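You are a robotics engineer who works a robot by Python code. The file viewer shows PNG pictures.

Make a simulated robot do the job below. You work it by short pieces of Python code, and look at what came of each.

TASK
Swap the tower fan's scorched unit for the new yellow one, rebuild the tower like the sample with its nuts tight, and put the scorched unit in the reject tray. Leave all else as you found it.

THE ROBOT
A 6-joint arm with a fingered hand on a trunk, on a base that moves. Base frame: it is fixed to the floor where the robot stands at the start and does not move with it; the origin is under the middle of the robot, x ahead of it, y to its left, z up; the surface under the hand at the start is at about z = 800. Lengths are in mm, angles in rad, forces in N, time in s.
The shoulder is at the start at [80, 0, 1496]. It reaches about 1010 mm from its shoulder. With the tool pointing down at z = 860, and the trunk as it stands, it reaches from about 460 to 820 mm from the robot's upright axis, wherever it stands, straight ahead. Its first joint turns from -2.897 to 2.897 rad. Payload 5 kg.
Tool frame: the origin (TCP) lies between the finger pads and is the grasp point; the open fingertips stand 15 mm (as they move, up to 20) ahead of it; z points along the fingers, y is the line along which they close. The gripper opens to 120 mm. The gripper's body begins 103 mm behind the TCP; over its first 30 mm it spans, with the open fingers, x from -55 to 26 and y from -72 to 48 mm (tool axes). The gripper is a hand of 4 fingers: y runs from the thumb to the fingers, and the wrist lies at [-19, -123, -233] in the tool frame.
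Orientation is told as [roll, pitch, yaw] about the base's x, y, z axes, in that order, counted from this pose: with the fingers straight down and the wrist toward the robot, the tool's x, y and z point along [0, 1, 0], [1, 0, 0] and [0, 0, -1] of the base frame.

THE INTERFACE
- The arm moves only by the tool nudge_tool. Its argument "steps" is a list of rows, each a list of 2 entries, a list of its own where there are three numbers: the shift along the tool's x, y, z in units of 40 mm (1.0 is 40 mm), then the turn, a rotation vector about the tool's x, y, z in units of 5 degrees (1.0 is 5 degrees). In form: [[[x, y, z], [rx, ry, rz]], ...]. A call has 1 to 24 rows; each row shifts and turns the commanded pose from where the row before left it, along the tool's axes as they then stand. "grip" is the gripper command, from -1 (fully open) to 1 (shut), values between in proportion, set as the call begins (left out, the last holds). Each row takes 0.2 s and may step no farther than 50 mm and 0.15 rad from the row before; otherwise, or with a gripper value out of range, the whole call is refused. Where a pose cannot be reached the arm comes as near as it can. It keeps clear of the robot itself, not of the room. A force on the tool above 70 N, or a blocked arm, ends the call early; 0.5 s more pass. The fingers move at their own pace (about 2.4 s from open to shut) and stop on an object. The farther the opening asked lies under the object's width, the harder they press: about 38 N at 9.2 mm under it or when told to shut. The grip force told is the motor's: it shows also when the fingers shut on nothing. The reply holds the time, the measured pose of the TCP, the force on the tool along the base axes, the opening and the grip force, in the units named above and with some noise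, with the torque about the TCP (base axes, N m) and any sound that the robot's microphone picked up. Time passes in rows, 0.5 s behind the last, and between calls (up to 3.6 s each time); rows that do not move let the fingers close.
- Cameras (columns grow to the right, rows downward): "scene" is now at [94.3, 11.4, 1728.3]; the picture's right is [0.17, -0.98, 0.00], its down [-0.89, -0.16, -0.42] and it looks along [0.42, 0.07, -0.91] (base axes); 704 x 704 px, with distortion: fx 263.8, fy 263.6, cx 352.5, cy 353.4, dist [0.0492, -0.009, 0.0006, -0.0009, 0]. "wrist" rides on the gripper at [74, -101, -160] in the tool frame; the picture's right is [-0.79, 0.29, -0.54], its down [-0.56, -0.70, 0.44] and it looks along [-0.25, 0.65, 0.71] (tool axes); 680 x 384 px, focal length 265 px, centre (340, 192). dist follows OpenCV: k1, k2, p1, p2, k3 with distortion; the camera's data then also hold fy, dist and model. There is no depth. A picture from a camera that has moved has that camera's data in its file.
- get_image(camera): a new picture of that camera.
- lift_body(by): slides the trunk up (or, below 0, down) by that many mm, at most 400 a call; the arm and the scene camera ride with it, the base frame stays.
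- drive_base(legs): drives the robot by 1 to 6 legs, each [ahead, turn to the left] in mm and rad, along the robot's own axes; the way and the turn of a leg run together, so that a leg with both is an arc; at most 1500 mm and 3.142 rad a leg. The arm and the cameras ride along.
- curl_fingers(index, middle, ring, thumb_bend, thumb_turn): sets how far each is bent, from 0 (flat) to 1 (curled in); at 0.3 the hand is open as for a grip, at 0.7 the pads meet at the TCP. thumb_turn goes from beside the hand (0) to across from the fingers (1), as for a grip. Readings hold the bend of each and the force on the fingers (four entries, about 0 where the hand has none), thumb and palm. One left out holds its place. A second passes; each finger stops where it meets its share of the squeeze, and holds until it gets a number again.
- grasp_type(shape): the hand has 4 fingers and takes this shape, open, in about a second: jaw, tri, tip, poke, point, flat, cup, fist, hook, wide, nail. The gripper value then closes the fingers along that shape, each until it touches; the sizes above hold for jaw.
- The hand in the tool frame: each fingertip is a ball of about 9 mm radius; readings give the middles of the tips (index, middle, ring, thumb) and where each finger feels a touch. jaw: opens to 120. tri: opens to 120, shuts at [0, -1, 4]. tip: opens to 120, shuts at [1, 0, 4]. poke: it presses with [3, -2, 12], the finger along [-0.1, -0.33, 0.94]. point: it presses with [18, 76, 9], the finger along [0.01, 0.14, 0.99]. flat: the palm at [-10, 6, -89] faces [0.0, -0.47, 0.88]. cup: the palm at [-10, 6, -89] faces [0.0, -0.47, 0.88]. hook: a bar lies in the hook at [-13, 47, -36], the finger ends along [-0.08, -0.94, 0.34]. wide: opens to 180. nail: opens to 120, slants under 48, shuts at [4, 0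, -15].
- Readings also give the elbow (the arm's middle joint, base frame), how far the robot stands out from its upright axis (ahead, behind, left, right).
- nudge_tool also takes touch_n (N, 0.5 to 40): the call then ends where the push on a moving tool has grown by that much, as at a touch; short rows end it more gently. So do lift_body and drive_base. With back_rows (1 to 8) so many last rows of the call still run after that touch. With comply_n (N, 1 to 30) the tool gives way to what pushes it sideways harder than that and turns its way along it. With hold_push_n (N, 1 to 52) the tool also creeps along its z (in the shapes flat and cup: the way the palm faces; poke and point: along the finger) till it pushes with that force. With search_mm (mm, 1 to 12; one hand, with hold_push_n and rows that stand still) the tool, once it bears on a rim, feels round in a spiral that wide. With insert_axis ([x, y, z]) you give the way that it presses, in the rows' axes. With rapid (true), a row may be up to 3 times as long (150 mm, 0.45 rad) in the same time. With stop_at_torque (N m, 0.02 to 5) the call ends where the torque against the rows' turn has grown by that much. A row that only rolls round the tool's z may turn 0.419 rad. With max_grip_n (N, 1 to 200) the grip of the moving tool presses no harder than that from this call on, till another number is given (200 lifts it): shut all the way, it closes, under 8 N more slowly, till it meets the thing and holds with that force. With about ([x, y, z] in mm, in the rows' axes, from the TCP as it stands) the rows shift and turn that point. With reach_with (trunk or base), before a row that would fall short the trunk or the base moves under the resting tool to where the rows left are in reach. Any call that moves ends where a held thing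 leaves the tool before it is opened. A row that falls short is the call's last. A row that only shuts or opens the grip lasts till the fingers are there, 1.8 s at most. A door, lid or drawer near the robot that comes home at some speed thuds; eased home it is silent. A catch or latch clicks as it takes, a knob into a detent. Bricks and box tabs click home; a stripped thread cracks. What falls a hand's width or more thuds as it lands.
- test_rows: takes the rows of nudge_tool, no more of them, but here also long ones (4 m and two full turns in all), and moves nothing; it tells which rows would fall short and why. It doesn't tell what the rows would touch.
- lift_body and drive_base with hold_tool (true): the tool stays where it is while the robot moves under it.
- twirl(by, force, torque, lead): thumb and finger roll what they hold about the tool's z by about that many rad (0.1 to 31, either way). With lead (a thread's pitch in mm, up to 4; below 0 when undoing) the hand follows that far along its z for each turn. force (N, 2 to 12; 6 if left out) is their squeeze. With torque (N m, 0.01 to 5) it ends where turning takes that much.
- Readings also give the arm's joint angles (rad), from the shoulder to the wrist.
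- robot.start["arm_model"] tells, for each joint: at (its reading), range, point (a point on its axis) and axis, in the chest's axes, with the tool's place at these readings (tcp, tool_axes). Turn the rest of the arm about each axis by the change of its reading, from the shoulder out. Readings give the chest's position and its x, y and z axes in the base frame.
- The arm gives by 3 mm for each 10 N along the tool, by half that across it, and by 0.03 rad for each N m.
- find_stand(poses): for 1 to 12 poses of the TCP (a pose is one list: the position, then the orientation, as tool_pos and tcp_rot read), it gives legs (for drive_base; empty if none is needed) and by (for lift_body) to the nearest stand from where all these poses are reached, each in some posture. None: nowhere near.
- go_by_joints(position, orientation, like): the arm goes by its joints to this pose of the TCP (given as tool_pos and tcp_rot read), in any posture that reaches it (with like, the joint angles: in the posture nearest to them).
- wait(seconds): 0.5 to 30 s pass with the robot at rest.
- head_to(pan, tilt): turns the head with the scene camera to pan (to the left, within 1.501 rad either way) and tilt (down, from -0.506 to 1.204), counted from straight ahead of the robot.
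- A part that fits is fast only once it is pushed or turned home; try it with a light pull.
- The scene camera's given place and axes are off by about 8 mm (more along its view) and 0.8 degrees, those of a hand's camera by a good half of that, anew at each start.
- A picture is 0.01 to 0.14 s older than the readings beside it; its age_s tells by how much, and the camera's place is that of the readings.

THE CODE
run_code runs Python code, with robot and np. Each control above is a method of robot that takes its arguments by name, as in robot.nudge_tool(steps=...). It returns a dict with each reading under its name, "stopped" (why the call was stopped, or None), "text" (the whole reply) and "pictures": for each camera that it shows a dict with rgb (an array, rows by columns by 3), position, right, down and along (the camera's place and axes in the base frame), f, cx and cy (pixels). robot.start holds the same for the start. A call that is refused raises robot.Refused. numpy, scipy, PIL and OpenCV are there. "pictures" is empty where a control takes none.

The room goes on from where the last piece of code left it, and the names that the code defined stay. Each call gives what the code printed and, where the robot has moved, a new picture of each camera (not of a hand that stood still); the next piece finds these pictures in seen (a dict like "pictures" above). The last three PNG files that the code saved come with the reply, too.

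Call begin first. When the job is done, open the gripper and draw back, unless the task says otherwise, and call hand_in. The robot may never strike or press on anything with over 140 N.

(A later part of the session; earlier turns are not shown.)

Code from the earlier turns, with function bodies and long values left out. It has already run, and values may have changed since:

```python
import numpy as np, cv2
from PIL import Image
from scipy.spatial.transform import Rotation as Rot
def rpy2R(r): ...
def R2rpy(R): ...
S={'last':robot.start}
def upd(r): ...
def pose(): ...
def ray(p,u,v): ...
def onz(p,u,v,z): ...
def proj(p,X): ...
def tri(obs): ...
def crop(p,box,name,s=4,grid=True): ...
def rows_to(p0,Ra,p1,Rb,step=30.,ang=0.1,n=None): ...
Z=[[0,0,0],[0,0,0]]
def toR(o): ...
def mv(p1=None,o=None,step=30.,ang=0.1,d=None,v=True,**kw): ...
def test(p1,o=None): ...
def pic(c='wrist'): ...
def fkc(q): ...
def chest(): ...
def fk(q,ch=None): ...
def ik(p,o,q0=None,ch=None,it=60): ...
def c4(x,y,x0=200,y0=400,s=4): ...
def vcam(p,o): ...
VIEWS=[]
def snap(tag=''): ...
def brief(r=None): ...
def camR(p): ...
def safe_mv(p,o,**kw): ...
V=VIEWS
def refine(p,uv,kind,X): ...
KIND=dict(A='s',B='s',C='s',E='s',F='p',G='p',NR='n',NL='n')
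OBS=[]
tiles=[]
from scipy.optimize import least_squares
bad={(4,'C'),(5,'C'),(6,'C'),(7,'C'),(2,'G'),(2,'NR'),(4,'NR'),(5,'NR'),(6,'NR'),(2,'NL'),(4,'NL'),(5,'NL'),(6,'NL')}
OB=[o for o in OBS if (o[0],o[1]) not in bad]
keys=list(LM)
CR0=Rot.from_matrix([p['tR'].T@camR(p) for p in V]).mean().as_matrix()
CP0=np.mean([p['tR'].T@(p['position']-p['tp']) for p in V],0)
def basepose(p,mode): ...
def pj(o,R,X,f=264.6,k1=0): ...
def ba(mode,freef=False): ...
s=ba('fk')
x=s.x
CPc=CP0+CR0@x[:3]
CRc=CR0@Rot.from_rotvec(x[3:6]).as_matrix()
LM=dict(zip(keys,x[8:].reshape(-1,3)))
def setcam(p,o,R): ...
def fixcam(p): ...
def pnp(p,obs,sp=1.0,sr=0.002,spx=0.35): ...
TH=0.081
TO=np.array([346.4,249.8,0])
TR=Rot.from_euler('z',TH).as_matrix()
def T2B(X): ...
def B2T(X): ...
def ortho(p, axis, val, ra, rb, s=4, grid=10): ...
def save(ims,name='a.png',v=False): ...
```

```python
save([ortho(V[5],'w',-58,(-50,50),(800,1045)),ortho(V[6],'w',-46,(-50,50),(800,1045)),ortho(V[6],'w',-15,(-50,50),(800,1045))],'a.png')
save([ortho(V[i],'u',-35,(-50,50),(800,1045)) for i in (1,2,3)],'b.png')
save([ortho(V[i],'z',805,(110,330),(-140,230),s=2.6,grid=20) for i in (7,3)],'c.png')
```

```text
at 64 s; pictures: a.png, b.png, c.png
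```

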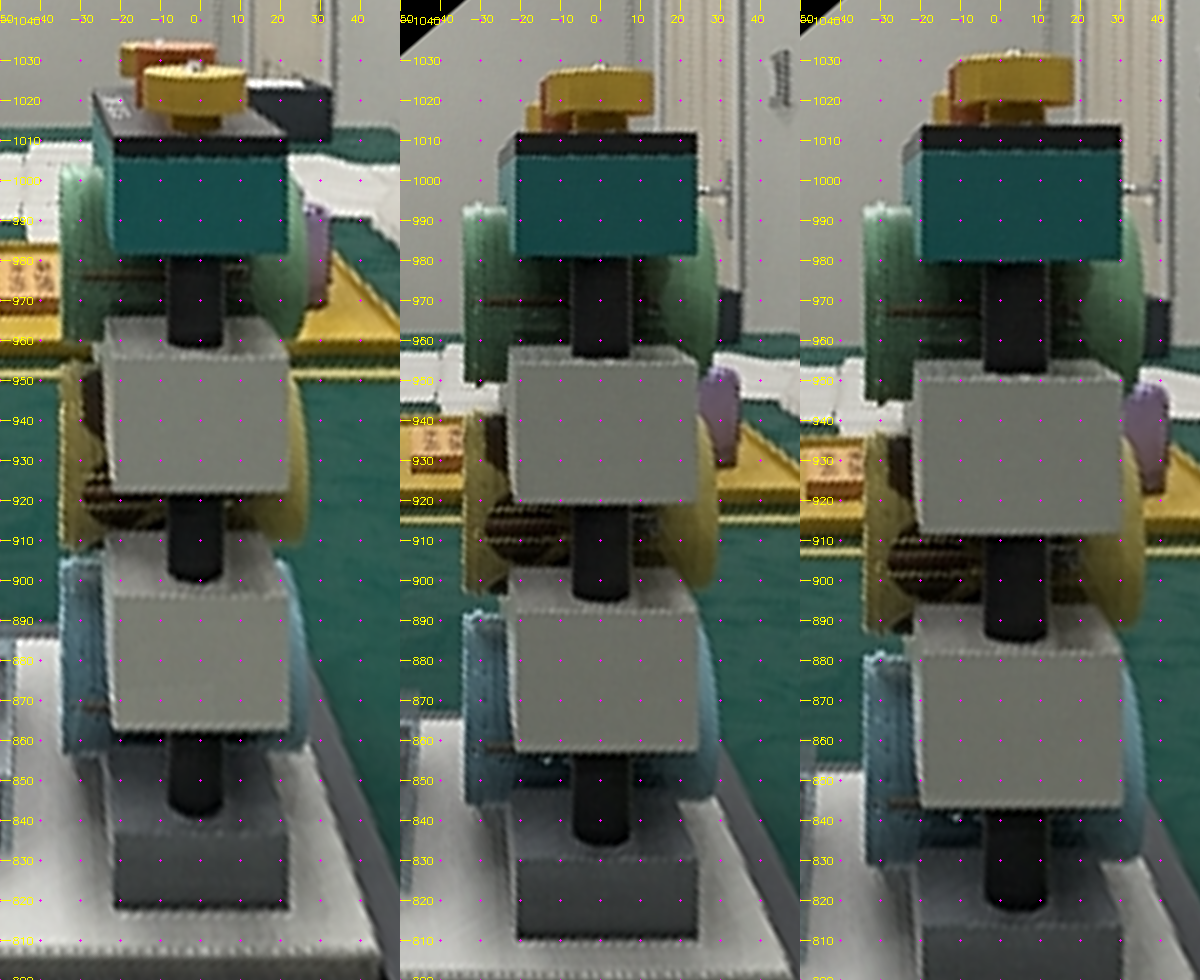

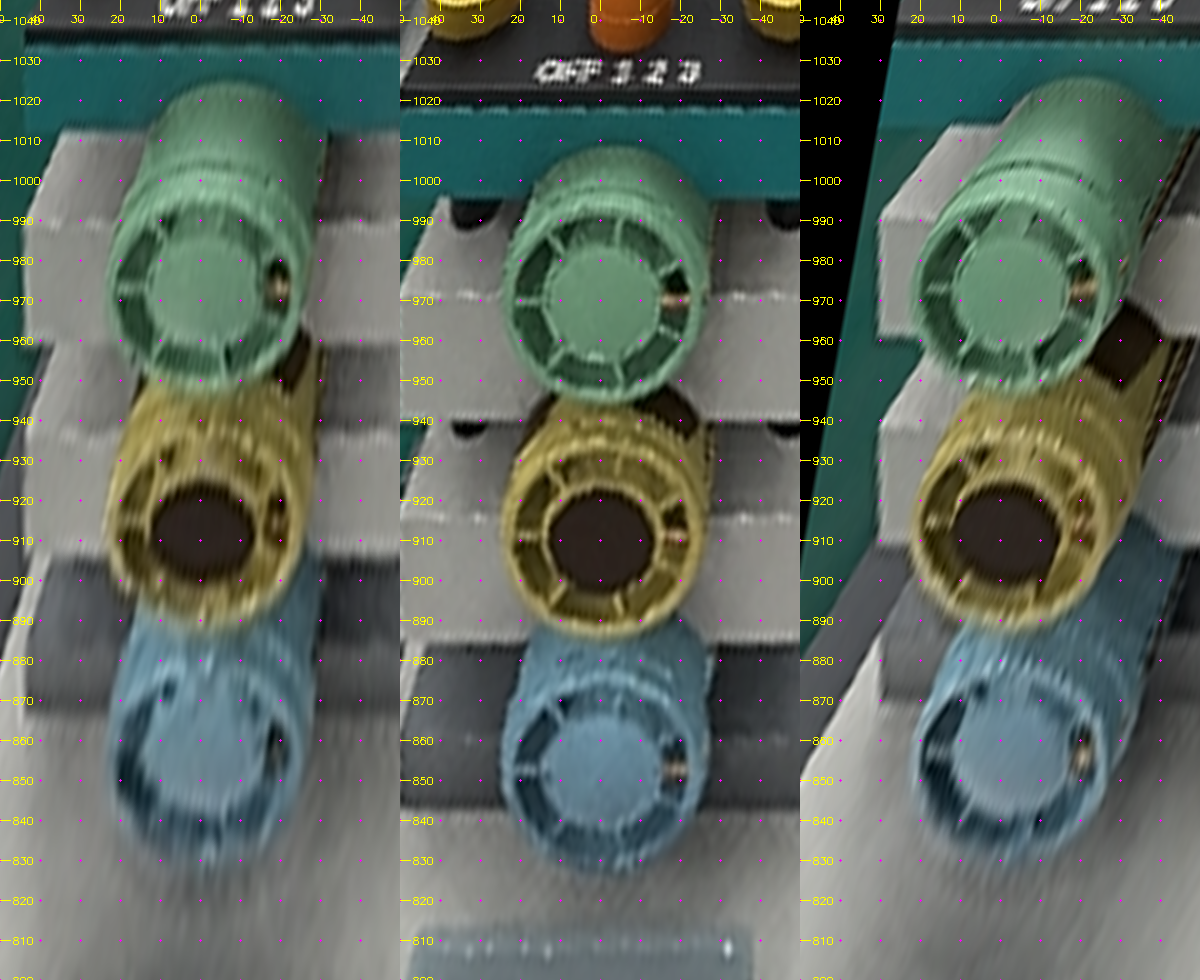

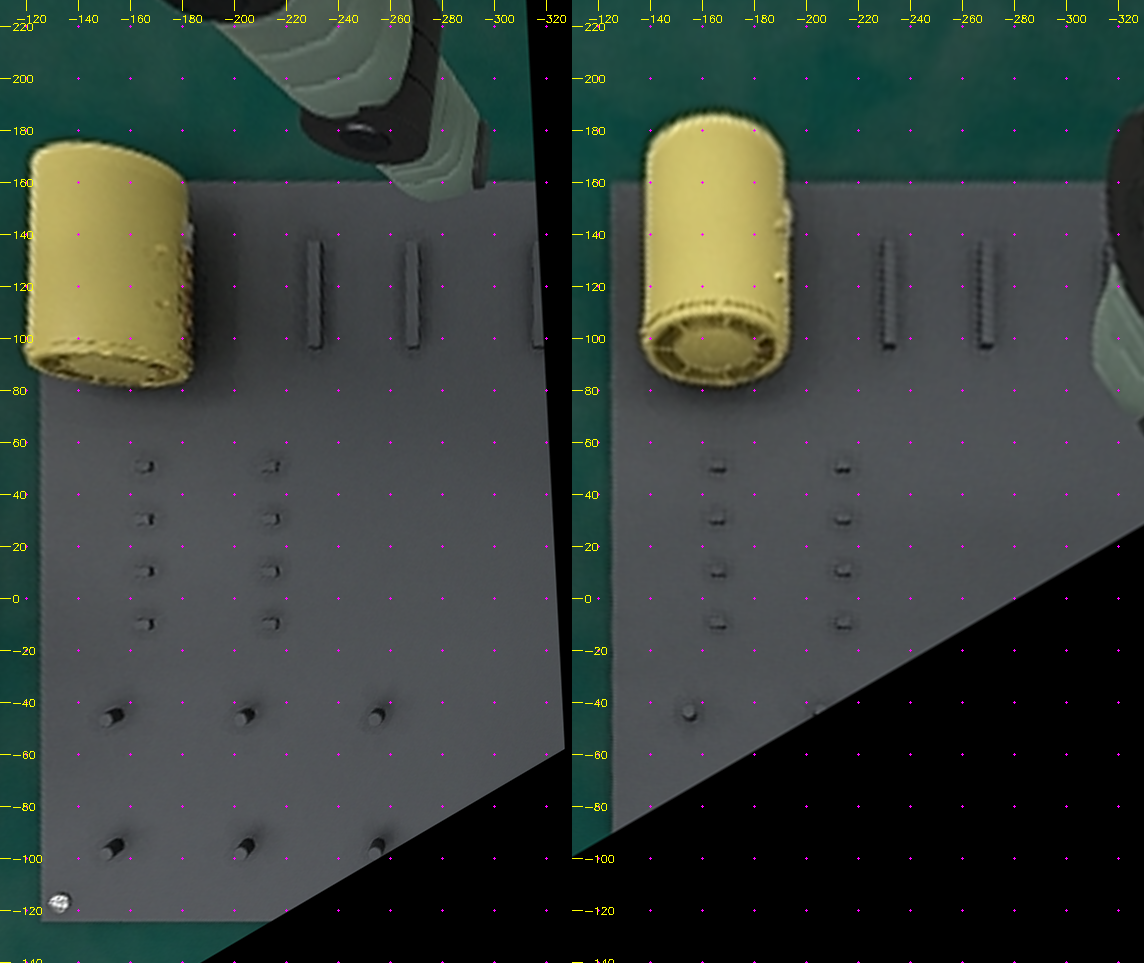

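```python
safe_mv([420,60,1120],[0,0,TH])
def tips(): return np.array(S['last']['fingertips'])
def hand(r=None):
    r=r or S['last'];print(r['shape'],'w',r['width'],'ff',r['finger_force'],'bend',r['bend'],'tips',r['fingertips'],'forces',r['finger forces'])
def grip(g,n=4,**kw):
    r=upd(robot.nudge_tool(steps=[Z]*n,grip=g,**kw));return r
def gw(w,mx=120.): return float(np.clip(1-2*w/mx,-1,1))
out=[]
for sh in('tip','tri'):
    upd(robot.grasp_type(shape=sh));hand()
    for w in (66,44,24):
        grip(gw(w),5);hand();out.append(pic()['rgb'])
save([np.vstack(out[:3]),np.vstack(out[3:])])
```

```text
t 65.2 pos [419.5, 59.5, 1118.0] rot [0.003, 0.001, 0.083] F [0.1, 0.5, -0.6] T [-0.01, 0.01, -0.01] w 120.0 ff 0.0 stop None
   >> joints allow a turn about the tool's z of: [0.873, -1.047]
tip w 114.4 ff 0.1 bend [0.31, 0.9, 0.94, 0.3, 0.97] tips [[1.8, 67.7, 3.8], [-12.2, -3.1, -50.3], [-32.5, -9.4, -63.5], [0.1, -70.2, 1.6]] forces [0.1, 0.0, 0.0, 0.0, 0.1, 0.0]
tip w 65.1 ff 0.2 bend [0.48, 0.93, 0.95, 0.49, 1.0] tips [[0.3, 41.9, 4.8], [-10.9, -3.9, -54.9], [-31.5, -9.2, -65.1], [-0.2, -42.9, 2.8]] forces [0.0, 0.0, 0.0, 0.1, 0.0, 0.0]
tip w 42.2 ff 0.0 bend [0.55, 0.93, 0.95, 0.57, 1.0] tips [[0.6, 31.4, 4.8], [-11.1, -4.0, -55.8], [-32.8, -8.8, -65.3], [-0.5, -32.3, 3.9]] forces [0.0, 0.0, 0.0, 0.0, 0.0, 0.1]
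tip w 23.3 ff 0.0 bend [0.62, 0.93, 0.95, 0.62, 1.0] tips [[1.5, 20.6, 5.5], [-12.7, -4.0, -55.3], [-32.7, -8.3, -65.1], [0.4, -22.3, 3.5]] forces [0.0, 0.1, 0.1, 0.1, 0.0, 0.0]
tri w 115.8 ff 0.1 bend [0.31, 0.34, 0.95, 0.3, 0.97] tips [[11.2, 67.7, 3.8], [-11.9, 62.7, 5.2], [-32.7, -8.3, -65.1], [-0.9, -68.4, 2.0]] forces [0.0, 0.0, 0.0, 0.0, 0.0, 0.0]
tri w 65.7 ff 0.0 bend [0.48, 0.48, 0.95, 0.48, 1.0] tips [[11.8, 41.7, 5.5], [-10.3, 41.5, 4.7], [-33.4, -7.8, -66.0], [0.2, -42.3, 4.2]] forces [0.0, 0.1, 0.0, 0.0, 0.0, 0.0]
tri w 43.1 ff 0.2 bend [0.55, 0.55, 0.95, 0.56, 1.0] tips [[10.9, 30.6, 3.8], [-10.1, 31.1, 4.8], [-32.5, -7.8, -65.5], [0.2, -32.3, 3.5]] forces [0.0, 0.1, 0.1, 0.1, 0.0, 0.1]
tri w 22.2 ff 0.0 bend [0.61, 0.62, 0.95, 0.63, 1.0] tips [[11.5, 21.1, 5.3], [-11.1, 20.7, 4.9], [-33.3, -7.5, -65.1], [-1.1, -21.6, 3.4]] forces [0.1, 0.0, 0.0, 0.0, 0.0, 0.0]
at 79 s; pictures: scene, wrist, a.png
```

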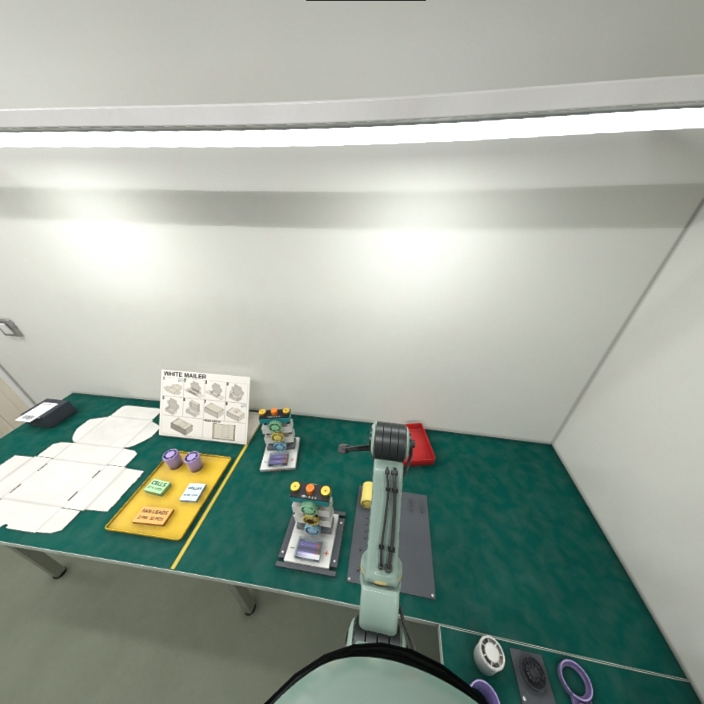

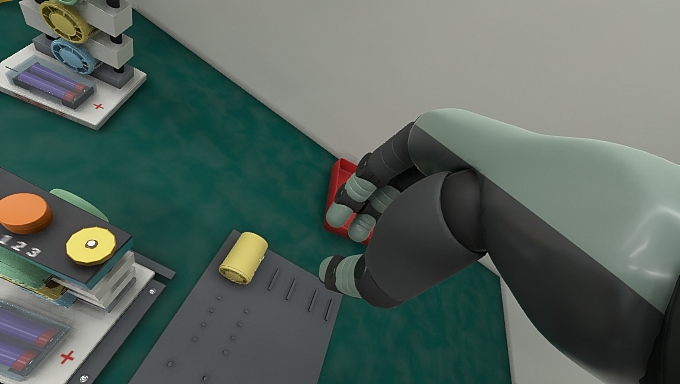

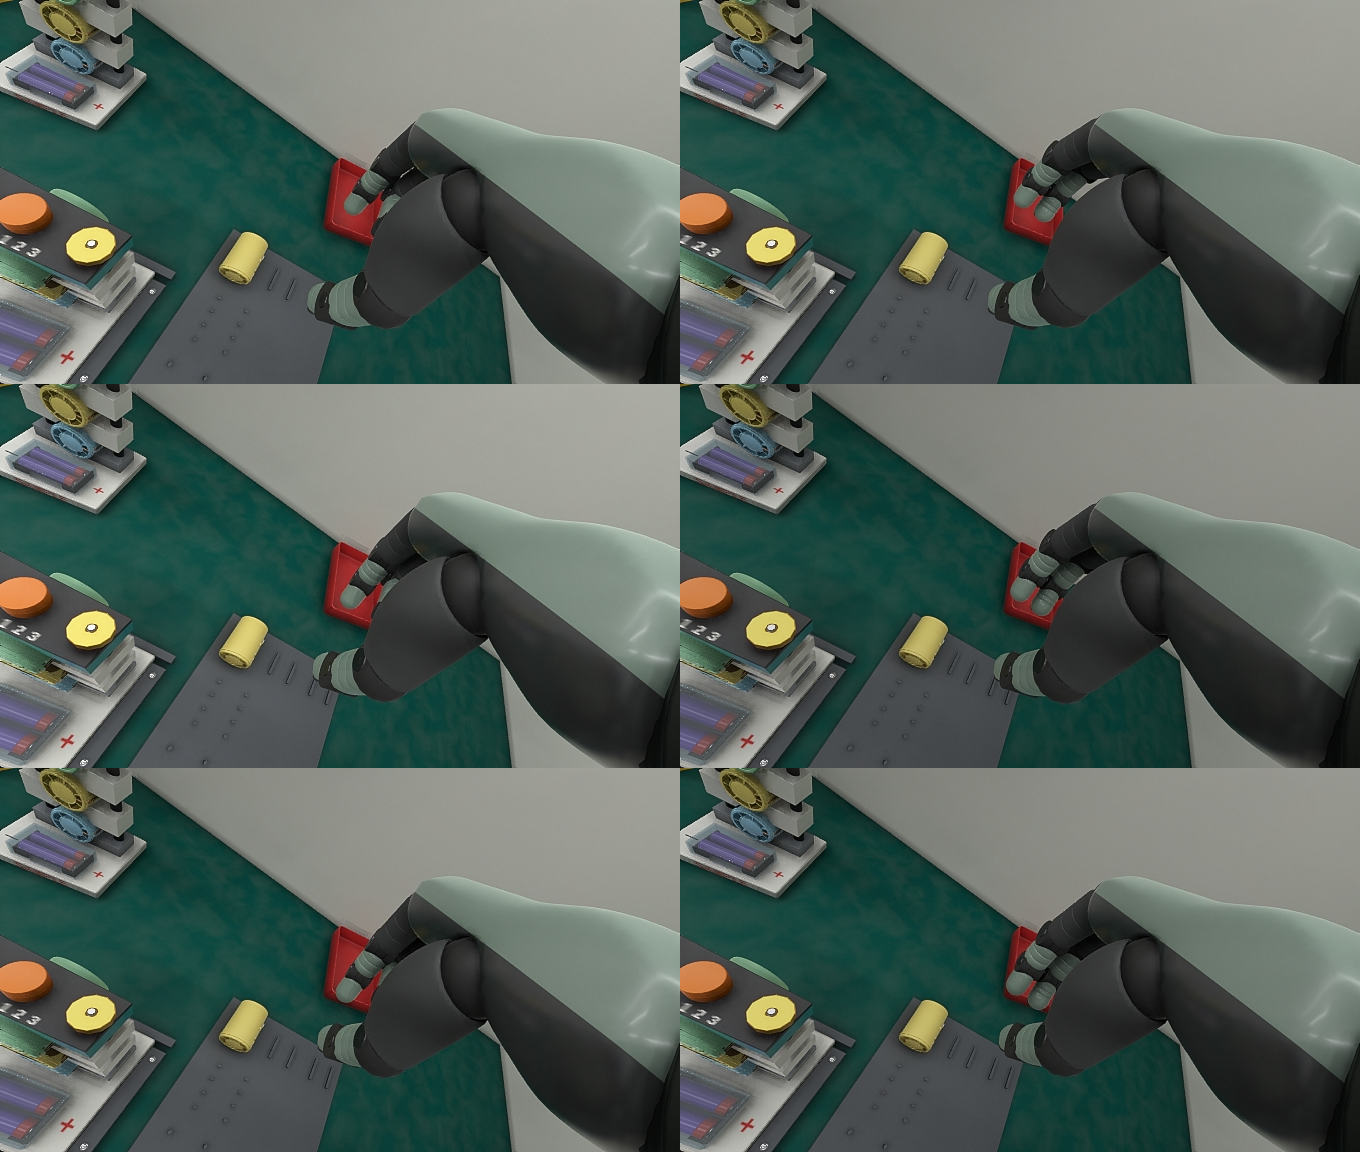

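```python
_bp=basepose
def basepose(p,mode):
    if isinstance(mode,str):
        if mode=='cam': return p['raw']
        return _bp(p,mode)
    ps=[basepose(p,m) for m in('cam','tool','fk')]
    return sum(w*x[0] for w,x in zip(mode,ps)),Rot.from_matrix([x[1] for x in ps]).mean(weights=mode).as_matrix()
for m in [(1/3,1/3,1/3),(.2,.2,.6),(0,.3,.7),(.3,0,.7)]: ba(m)
def fpose(): return fk(S['last']['joint angles'])[:2]
def tR(rpy=(0,0,0)): return TR@rpy2R(rpy)
def tpose():
    p,R=fpose(); return B2T(p),R2rpy(TR.T@R)
def show():
    p,o=tpose();r=S['last'];print('T',p.round(1),o.round(3),'F',(np.array(r['ft_force'])@TR).round(1),'M',r['wrist_torque'],'w',r['width'],'ff',r['finger_force'],r['finger forces'],'t',r['time_s'],'stop',r['stopped'])
    known=('time_s','tool_pos','tcp_rot','ft_force','wrist_torque','width','finger_force','shape','bend','finger forces','fingertips','joint angles','elbow','trunk travel','robot x','stands out','chest','head pan','joints allow')
    for l in r['text'].split('\n'):
        if not l.startswith(known): print('   >>',l)
def go(pt,o=None,step=25.,ang=0.08,fine=0,tail=1,v=True,**kw):
    p0,Ra=fpose();p1=T2B(pt);Rb=Ra if o is None else (tR(o) if np.ndim(o)==1 else TR@o)
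    q,e=ik(p1,Rb)
    if e>1: raise RuntimeError(f'unreachable {pt} {o} {e} {q.round(2)}')
    rows=rows_to(p0,Ra,p1,Rb,step,ang)+[Z]*tail
    for i in range(0,len(rows),24):
        r=upd(robot.nudge_tool(steps=rows[i:i+24],**kw))
        if r['stopped'] or 'out of reach' in r['text']:
            show(); raise RuntimeError('stopped')
    for k in range(fine):
        p0,Ra=fpose()
        if np.linalg.norm(p1-p0)<0.45 and Rot.from_matrix(Ra.T@Rb).magnitude()<0.003: break
        r=upd(robot.nudge_tool(steps=rows_to(p0,Ra,p1,Rb,step,ang)+[Z],**kw))
    if v: show()
    return r
def rel(d,step=10.,tail=1,v=True,**kw):
    p0,Ra=fpose();rows=rows_to(p0,Ra,p0+TR@np.array(d,float),Ra,step)+[Z]*tail
    for i in range(0,len(rows),24):
        r=upd(robot.nudge_tool(steps=rows[i:i+24],**kw))
        if r['stopped'] or 'touch' in r['text'].replace('touches',''): break
    if v: show()
    return r
def snap(tag='',w=True):
    if w: upd(robot.wait(seconds=0.5))
    p=dict(pic()); p['tp'],p['tR']=pose(); p['tag']=tag; p['q']=S['last']['joint angles'];p['fk']=fpose();p['tips']=tips();fixcam(p); VIEWS.append(p)
    return p
upd(robot.grasp_type(shape='tip'));grip(gw(46),5)
go([0,-46,1090],[0,0,0],fine=1)
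go([0,-46,1050],[0,0,0],fine=2)
a=snap();hand()
def mark(p,pts,col=(255,0,255),box=(230,150,430,350),s=5,lines=()):
    c=crop(p,box,'tmp_.jpg',s)
    f=lambda X:((pj(p['position'],camR(p),X)-[box[0],box[1]]+.5)*s-.5)
    if len(pts):
        for u,v in f(np.array(pts)): cv2.circle(c,(int(round(u)),int(round(v))),2,col,-1)
    for L in lines:
        cv2.polylines(c,[np.round(f(np.array(L))*8).astype(np.int32)],False,(0,255,255),1,cv2.LINE_AA,3)
    return c
def circ(c,r,ax='z',n=40):
    t=np.linspace(0,2*np.pi,n);z=0*t
    d={'z':np.stack([np.cos(t),np.sin(t),z],1),'u':np.stack([z,np.cos(t),np.sin(t)],1)}[ax]
    return T2B(np.array(c)+r*d)
def tipsB(p): return p['tips']@p['fk'][1].T+p['fk'][0]
save(mark(a,tipsB(a),lines=[circ([0,-46,1025.5],12),circ([0,46,1025.5],12)],box=(150,130,430,350),s=4))
```

```text
(0.3333333333333333, 0.3333333333333333, 0.3333333333333333) rms 0.288 [ 0.1  1.6 -0.4] [-6.5 -3.2  6.4] [ 0. -0.]
{'A': [267.5, 161.2, 810.4], 'B': [372.4, 169.9, 810.1], 'C': [254.1, 324.6, 809.3], 'E': [240.1, 107.6, 805.7], 'F': [277.4, 189.7, 817.1], 'G': [551.5, 429.3, 817.7], 'NR': [349.3, 203.7, 1026.1], 'NL': [342.0, 295.3, 1025.7]}
(0.2, 0.2, 0.6) rms 0.285 [ 0.4  1.1 -0.4] [-7.3 -2.6  6.5] [ 0. -0.]
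{'A': [267.8, 161.3, 810.4], 'B': [372.7, 170.0, 810.1], 'C': [254.4, 324.7, 809.4], 'E': [240.2, 107.7, 805.7], 'F': [277.7, 189.8, 817.1], 'G': [551.9, 429.1, 817.8], 'NR': [349.7, 203.9, 1026.1], 'NL': [342.3, 295.4, 1026.2]}
(0, 0.3, 0.7) rms 0.352 [0.6 1.  0.3] [-7.7 -2.3  7.1] [ 0. -0.]
{'A': [268.4, 161.4, 810.5], 'B': [373.3, 170.1, 810.3], 'C': [255.2, 324.6, 809.4], 'E': [240.8, 107.8, 805.8], 'F': [278.4, 189.9, 817.3], 'G': [552.4, 428.8, 818.2], 'NR': [350.4, 203.9, 1025.8], 'NL': [342.9, 295.2, 1026.4]}
(0.3, 0, 0.7) rms 0.298 [ 0.3  0.7 -1. ] [-7.6 -2.5  5.9] [ 0. -0.]
{'A': [267.2, 161.2, 810.2], 'B': [372.4, 170.0, 810.0], 'C': [253.9, 324.8, 809.5], 'E': [239.7, 107.6, 805.5], 'F': [277.2, 189.8, 816.9], 'G': [551.7, 429.4, 817.5], 'NR': [349.2, 203.9, 1026.4], 'NL': [341.8, 295.7, 1026.4]}
T [-6.0000e-01 -4.5900e+01  1.0902e+03] [-0.001 -0.     0.   ] F [-0.1  0.6  0.3] M [0.01, 0.0, 0.06] w 47.7 ff 0.2 [0.0, 0.1, 0.1, 0.0, 0.1, 0.0] t 85.0 stop None
T [ 2.0000e-01 -4.5900e+01  1.0497e+03] [-0.003  0.     0.   ] F [ 0.3 -0.1 -0.8] M [-0.01, 0.0, -0.01] w 47.6 ff 0.0 [0.0, 0.0, 0.0, 0.0, 0.0, 0.0] t 85.9 stop None
tip w 47.6 ff 0.1 bend [0.55, 0.93, 0.95, 0.54, 1.0] tips [[-0.4, 32.0, 3.1], [-12.0, -4.4, -55.6], [-33.3, -7.5, -65.1], [0.3, -33.5, 3.0]] forces [0.0, 0.0, 0.1, 0.0, 0.0, 0.0]
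at 86 s; pictures: scene, wrist, a.png
```

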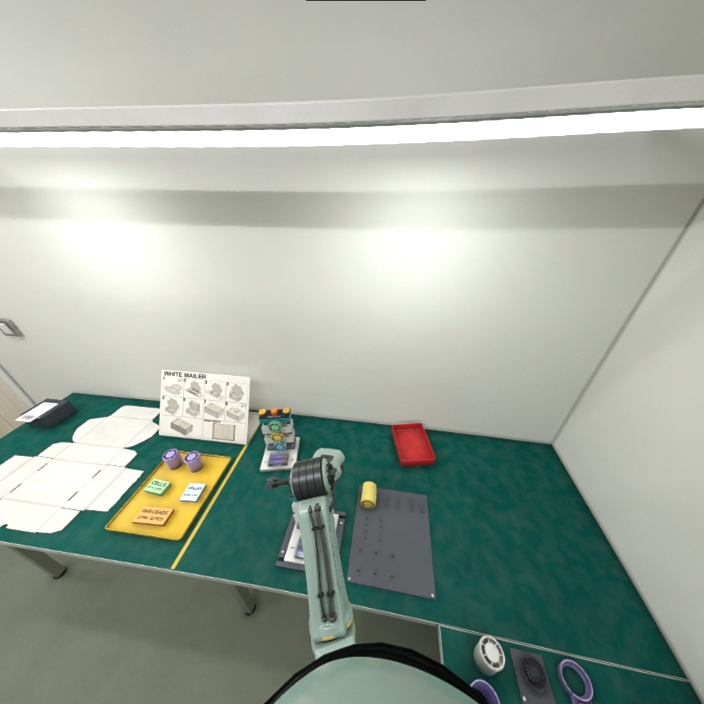

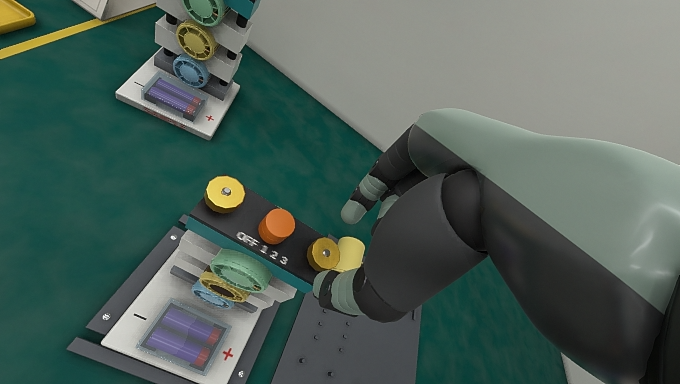

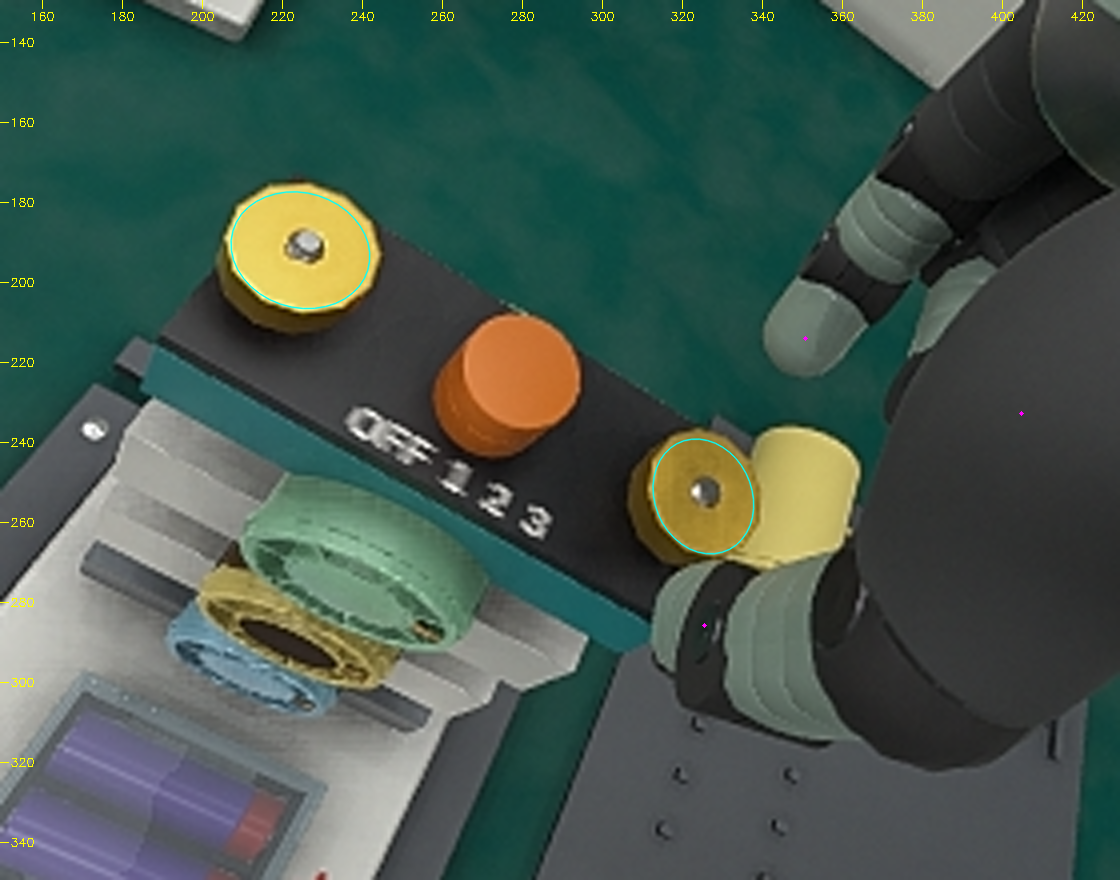

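```python
MIX=(.25,.2,.55)
sx=ba(MIX).x;LM=dict(zip(keys,sx[8:].reshape(-1,3)))
def nomcam(p):
    o,R=basepose(p,MIX);return o+R@sx[:3],R@Rot.from_rotvec(sx[3:6]).as_matrix()
def fixcam(p):
    if 'raw' not in p: p['raw']=(p['position'].copy(),camR(p))
    setcam(p,*nomcam(p))
def pnp(p,obs,sp=0.8,sr=0.0015,spx=0.35):
    o0,R0_=nomcam(p)
    X=np.array([o[0] for o in obs]);U=np.array([o[1] for o in obs])
    def res(x): return np.r_[((pj(o0+x[:3],Rot.from_rotvec(x[3:]).as_matrix()@R0_,X)-U)/spx).ravel(),x[:3]/sp,x[3:]/sr]
    s=least_squares(res,np.zeros(6),loss='soft_l1',f_scale=1.5);setcam(p,o0+s.x[:3],Rot.from_rotvec(s.x[3:]).as_matrix()@R0_)
    return s.x
np.set_printoptions(suppress=True,linewidth=160)
go([0.3,-46,1025],[0,0,0],step=5,touch_n=5,fine=1)
grip(1,8,max_grip_n=15);show();hand()
a=snap()
for i in range(6):
    r=upd(robot.nudge_tool(steps=[[[0,0,0],[0,0,-0.5]],Z,Z,Z]));print(tpose()[1].round(3),r['wrist_torque'],r['ft_force'],r['width'])
b=snap()
save([crop(a,(270,190,400,320),'t.jpg',5),crop(b,(270,190,400,320),'t.jpg',5)])
```

```text
(0.25, 0.2, 0.55) rms 0.277 [ 0.3  1.1 -0.5] [-7.2 -2.8  6.4] [ 0. -0.]
{'A': [267.6, 161.2, 810.3], 'B': [372.6, 170.0, 810.1], 'C': [254.2, 324.7, 809.4], 'E': [240.1, 107.6, 805.7], 'F': [277.5, 189.8, 817.1], 'G': [551.8, 429.2, 817.7], 'NR': [349.5, 203.8, 1026.2], 'NL': [342.1, 295.4, 1026.1]}
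T [   0.3  -46.5 1025. ] [-0.001 -0.001  0.   ] F [-0.2 -0.1  0.3] M [0.0, 0.01, 0.02] w 47.6 ff 0.0 [0.0, 0.0, 0.0, 0.1, 0.1, 0.1] t 88.6 stop None
T [  -0.2  -46.9 1024.1] [-0.002  0.    -0.002] F [-1.2  0.4 -1.1] M [0.03, 0.0, 0.0] w 23.5 ff 15.3 [12.3, 0.1, 0.0, 0.0, 13.2, 0.0] t 91.8 stop None
   >> mean force: [0.03, 0.24, 0.03]
   >> touch: [[-0.5, 14.1, 5.3], -, -, [1.0, -13.0, 2.9]]
tip w 23.5 ff 15.3 bend [0.62, 1.0, 1.0, 0.63, 1.0] tips [[1.8, 19.9, 5.0], [-11.4, -2.9, -68.9], [-33.5, -5.6, -77.4], [0.6, -20.5, 3.6]] forces [12.3, 0.1, 0.0, 0.0, 13.2, 0.0]
[ 0.004 -0.     0.038] [0.01, 0.01, -0.02] [0.6, 0.3, 0.1] 22.8
[ 0.003 -0.001  0.084] [-0.03, -0.03, -0.03] [0.1, 0.3, -0.1] 22.7
[ 0.002 -0.     0.128] [0.01, -0.05, 0.0] [-0.1, 0.0, -0.4] 23.4
[ 0.002 -0.001  0.171] [-0.03, 0.01, -0.05] [0.5, 1.5, 0.8] 22.0
[0.001 0.    0.212] [0.02, 0.0, -0.02] [-2.5, -0.3, 0.1] 23.1
[ 0.002 -0.001  0.257] [-0.01, 0.0, -0.06] [-0.3, 0.8, -0.6] 23.4
at 99 s; pictures: scene, wrist, a.png
```

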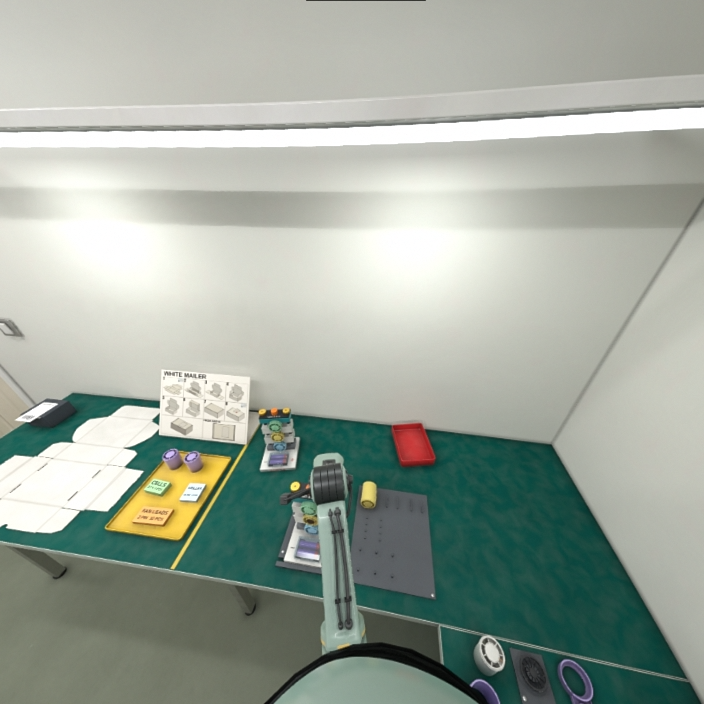

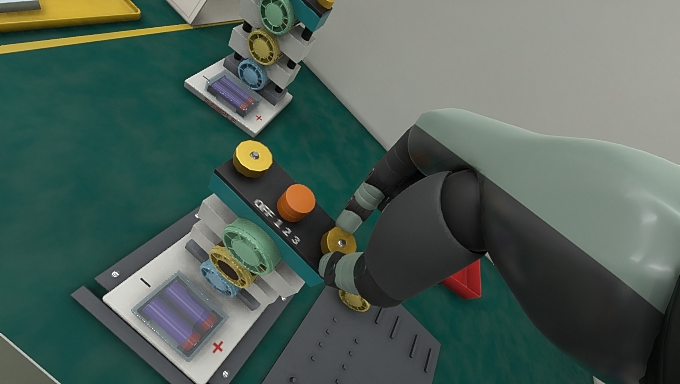

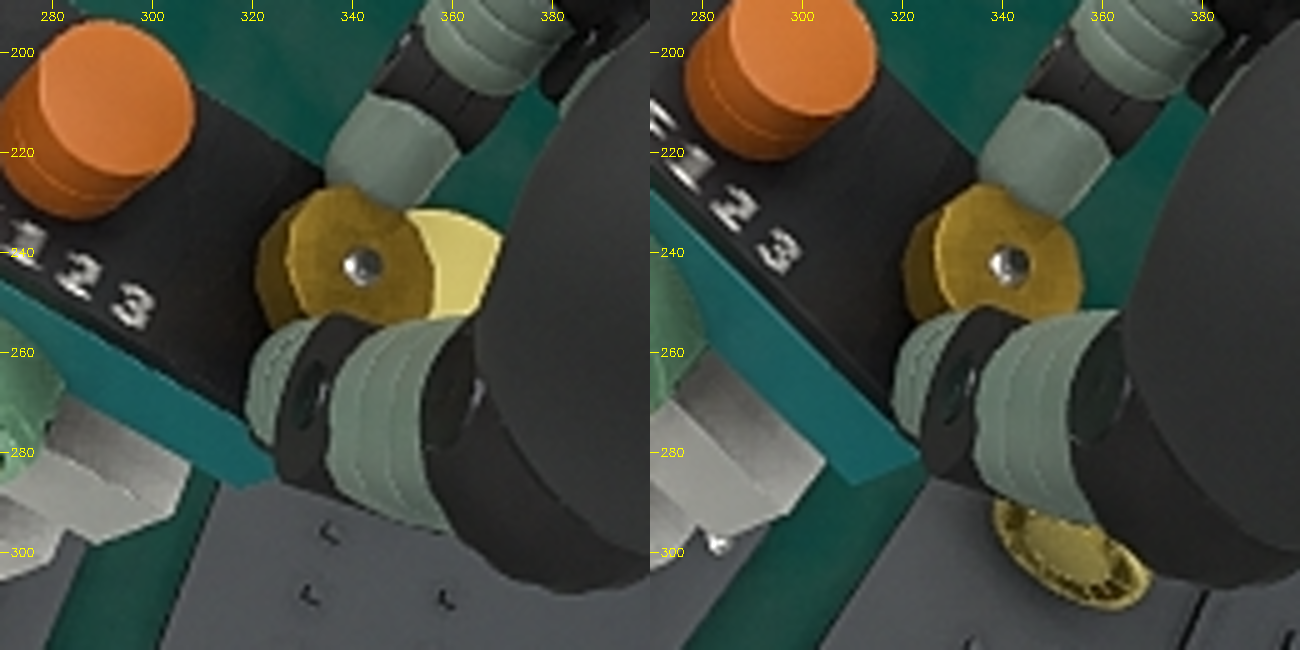

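```python
r=upd(robot.twirl(by=-6.28,lead=-1.5,force=6));show();hand()
b=snap()
save([crop(a,(270,190,400,320),'t.jpg',5),crop(b,(270,190,400,320),'t.jpg',5)])
```

```text
T [   1.5  -46.8 1038.4] [-0.009 -0.009  0.262] F [ 2.  -0.5  0.7] M [0.01, -0.07, -0.01] w 15.2 ff 6.4 [3.4, 0.0, 0.1, 0.1, 0.4, 0.0] t 143.4 stop the grip shut on nothing
   >> mean force: [2.25, 0.57, 2.48]
   >> touch: [[0.1, 11.5, 12.2], -, -, [3.3, -13.8, 13.3]]
   >> fingers rolled: -4.189
   >> strokes: 4
   >> stopped: the grip shut on nothing
tip w 15.2 ff 6.4 bend [0.69, 1.0, 1.0, 0.66, 1.0] tips [[2.2, 11.9, 3.7], [-11.1, -3.3, -67.4], [-32.4, -7.4, -75.9], [0.6, -11.2, 2.1]] forces [3.4, 0.0, 0.1, 0.1, 0.4, 0.0]
at 144 s; pictures: scene, wrist, a.png
```

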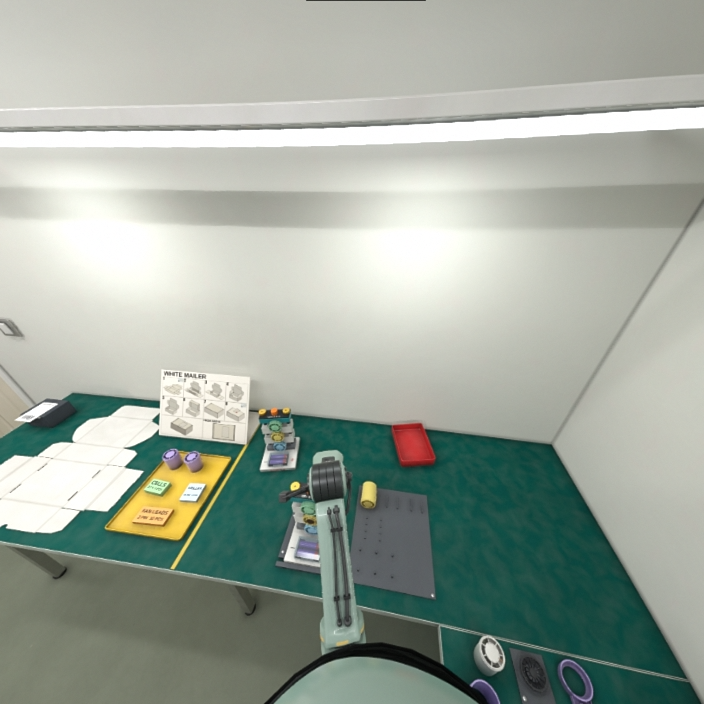

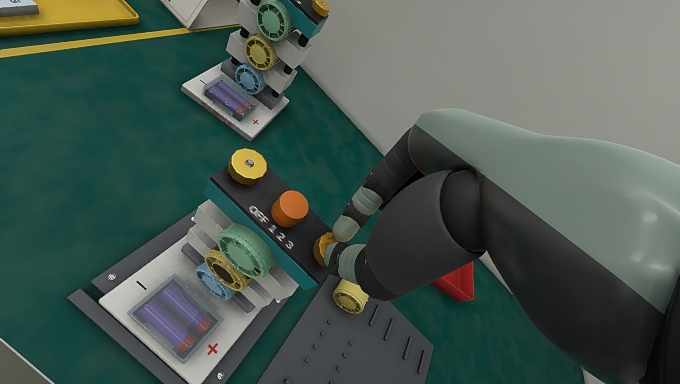

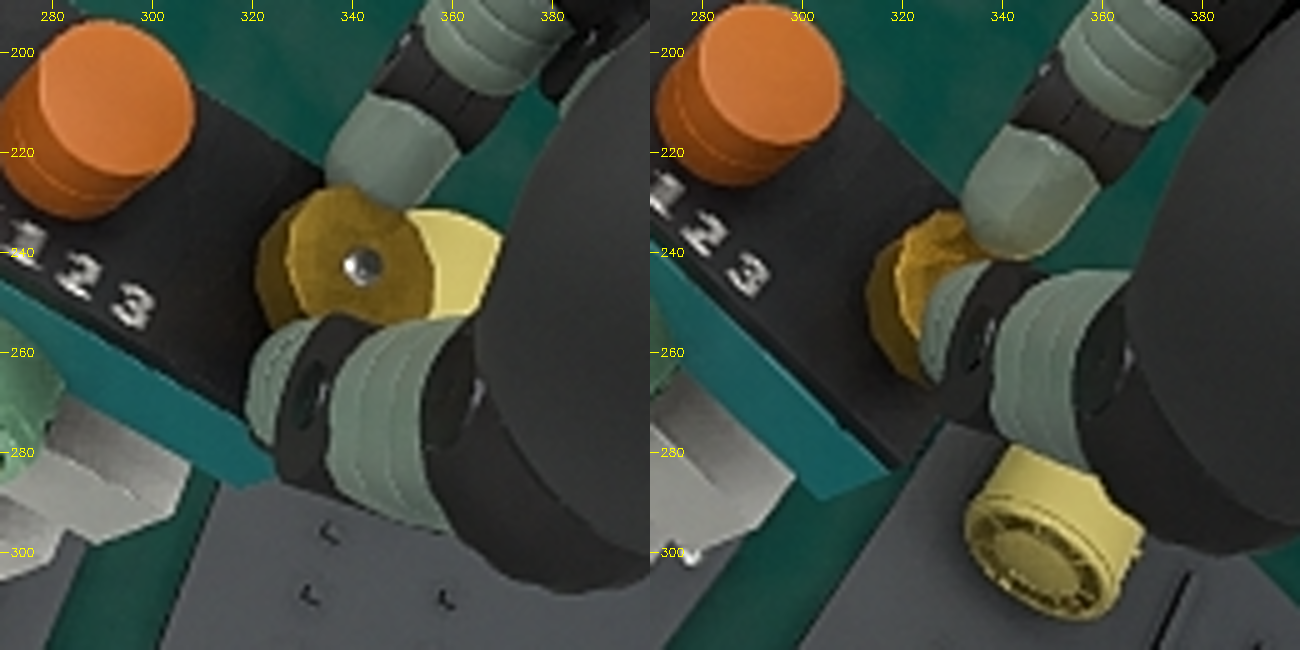

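```python
grip(gw(46),5)
go([0,-46,1055],[0,0,0]);a=snap()
save(mark(a,[],lines=[circ([0,-46,1025.5],13.5),circ([0,46,1025.5],13.5)],box=(190,150,370,300),s=6))
go([-10,-90,1060],[0,-0.5,1.2]);b=snap()
crop(b,(150,100,400,330),'b.png',4)
for yaw in np.arange(-2.5,3.2,.4):
    q,e=ik(T2B([0,-46,1025]),tR([0,0,yaw]),q0=a['q']);q2,e2=ik(T2B([0,46,1025]),tR([0,0,yaw]),q0=a['q']);print(round(yaw,1),round(e,1),q.round(2),round(e2,1),q2.round(2))
```

```text
T [   0.9  -46.3 1054.9] [ 0.003 -0.009  0.001] F [ 1.  -0.1 -0.4] M [0.0, -0.02, 0.01] w 48.1 ff 0.1 [0.0, 0.0, 0.0, 0.0, 0.0, 0.1] t 146.8 stop None
T [  -9.9  -90.1 1062. ] [ 0.001 -0.5    1.203] F [ 0.4  0.6 -0.6] M [-0.01, 0.02, 0.02] w 48.1 ff 0.1 [0.0, 0.0, 0.1, 0.1, 0.0, 0.0] t 151.1 stop None
-2.5 261.3 [-0.54  0.66  0.    1.38 -0.23 -2.01  2.79] 199.7 [-0.66  0.77  0.    1.09 -0.08 -2.01  3.  ]
-2.1 218.0 [-0.63  0.58  0.    1.46 -0.54 -2.01  2.27] 189.8 [-0.74  0.71  0.    1.2  -0.37 -2.01  2.53]
-1.7 148.5 [-0.67  0.47  0.    1.58 -0.71 -2.01  1.85] 144.8 [-0.8   0.61  0.    1.35 -0.61 -2.01  2.07]
-1.3 69.0 [-0.69  0.35  0.    1.74 -0.76 -2.01  1.49] 78.1 [-0.83  0.49  0.    1.52 -0.72 -2.01  1.67]
-0.9 0.0 [-0.69  0.24  0.    1.9  -0.71 -1.98  1.16] 3.3 [-0.84  0.37  0.    1.7  -0.73 -2.01  1.32]
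-0.5 0.0 [-0.64  0.14  0.    2.04 -0.57 -1.78  0.82] 0.0 [-0.81  0.26  0.    1.86 -0.63 -1.82  0.97]
-0.1 0.0 [-0.53  0.07  0.    2.12 -0.32 -1.62  0.44] 0.0 [-0.73  0.18  0.    1.98 -0.43 -1.65  0.61]
0.3 0.0 [-0.4   0.06  0.    2.14 -0.01 -1.55  0.01] 0.0 [-0.62  0.15  0.    2.03 -0.14 -1.54  0.2 ]
0.7 0.0 [-0.27  0.1   0.    2.08  0.3  -1.6  -0.41] 0.0 [-0.5   0.17  0.    2.    0.17 -1.54 -0.23]
1.1 0.0 [-0.2   0.19  0.    1.97  0.53 -1.74 -0.78] 0.0 [-0.41  0.23  0.    1.91  0.43 -1.64 -0.63]
1.5 0.0 [-0.17  0.3   0.    1.82  0.68 -1.9  -1.11] 0.0 [-0.36  0.33  0.    1.76  0.62 -1.79 -0.99]
1.9 27.8 [-0.19  0.41  0.    1.64  0.74 -2.01 -1.43] 0.0 [-0.36  0.45  0.    1.58  0.7  -1.95 -1.32]
2.3 97.0 [-0.23  0.51  0.    1.48  0.71 -2.01 -1.76] 43.1 [-0.4   0.56  0.    1.38  0.7  -2.01 -1.66]
2.7 162.0 [-0.29  0.61  0.    1.35  0.58 -2.01 -2.14] 101.9 [-0.45  0.67  0.    1.21  0.6  -2.01 -2.03]
3.1 219.2 [-0.36  0.67  0.    1.3   0.36 -2.01 -2.57] 149.9 [-0.51  0.75  0.    1.09  0.41 -2.01 -2.45]
at 152 s; pictures: scene, wrist, a.png, b.png
```

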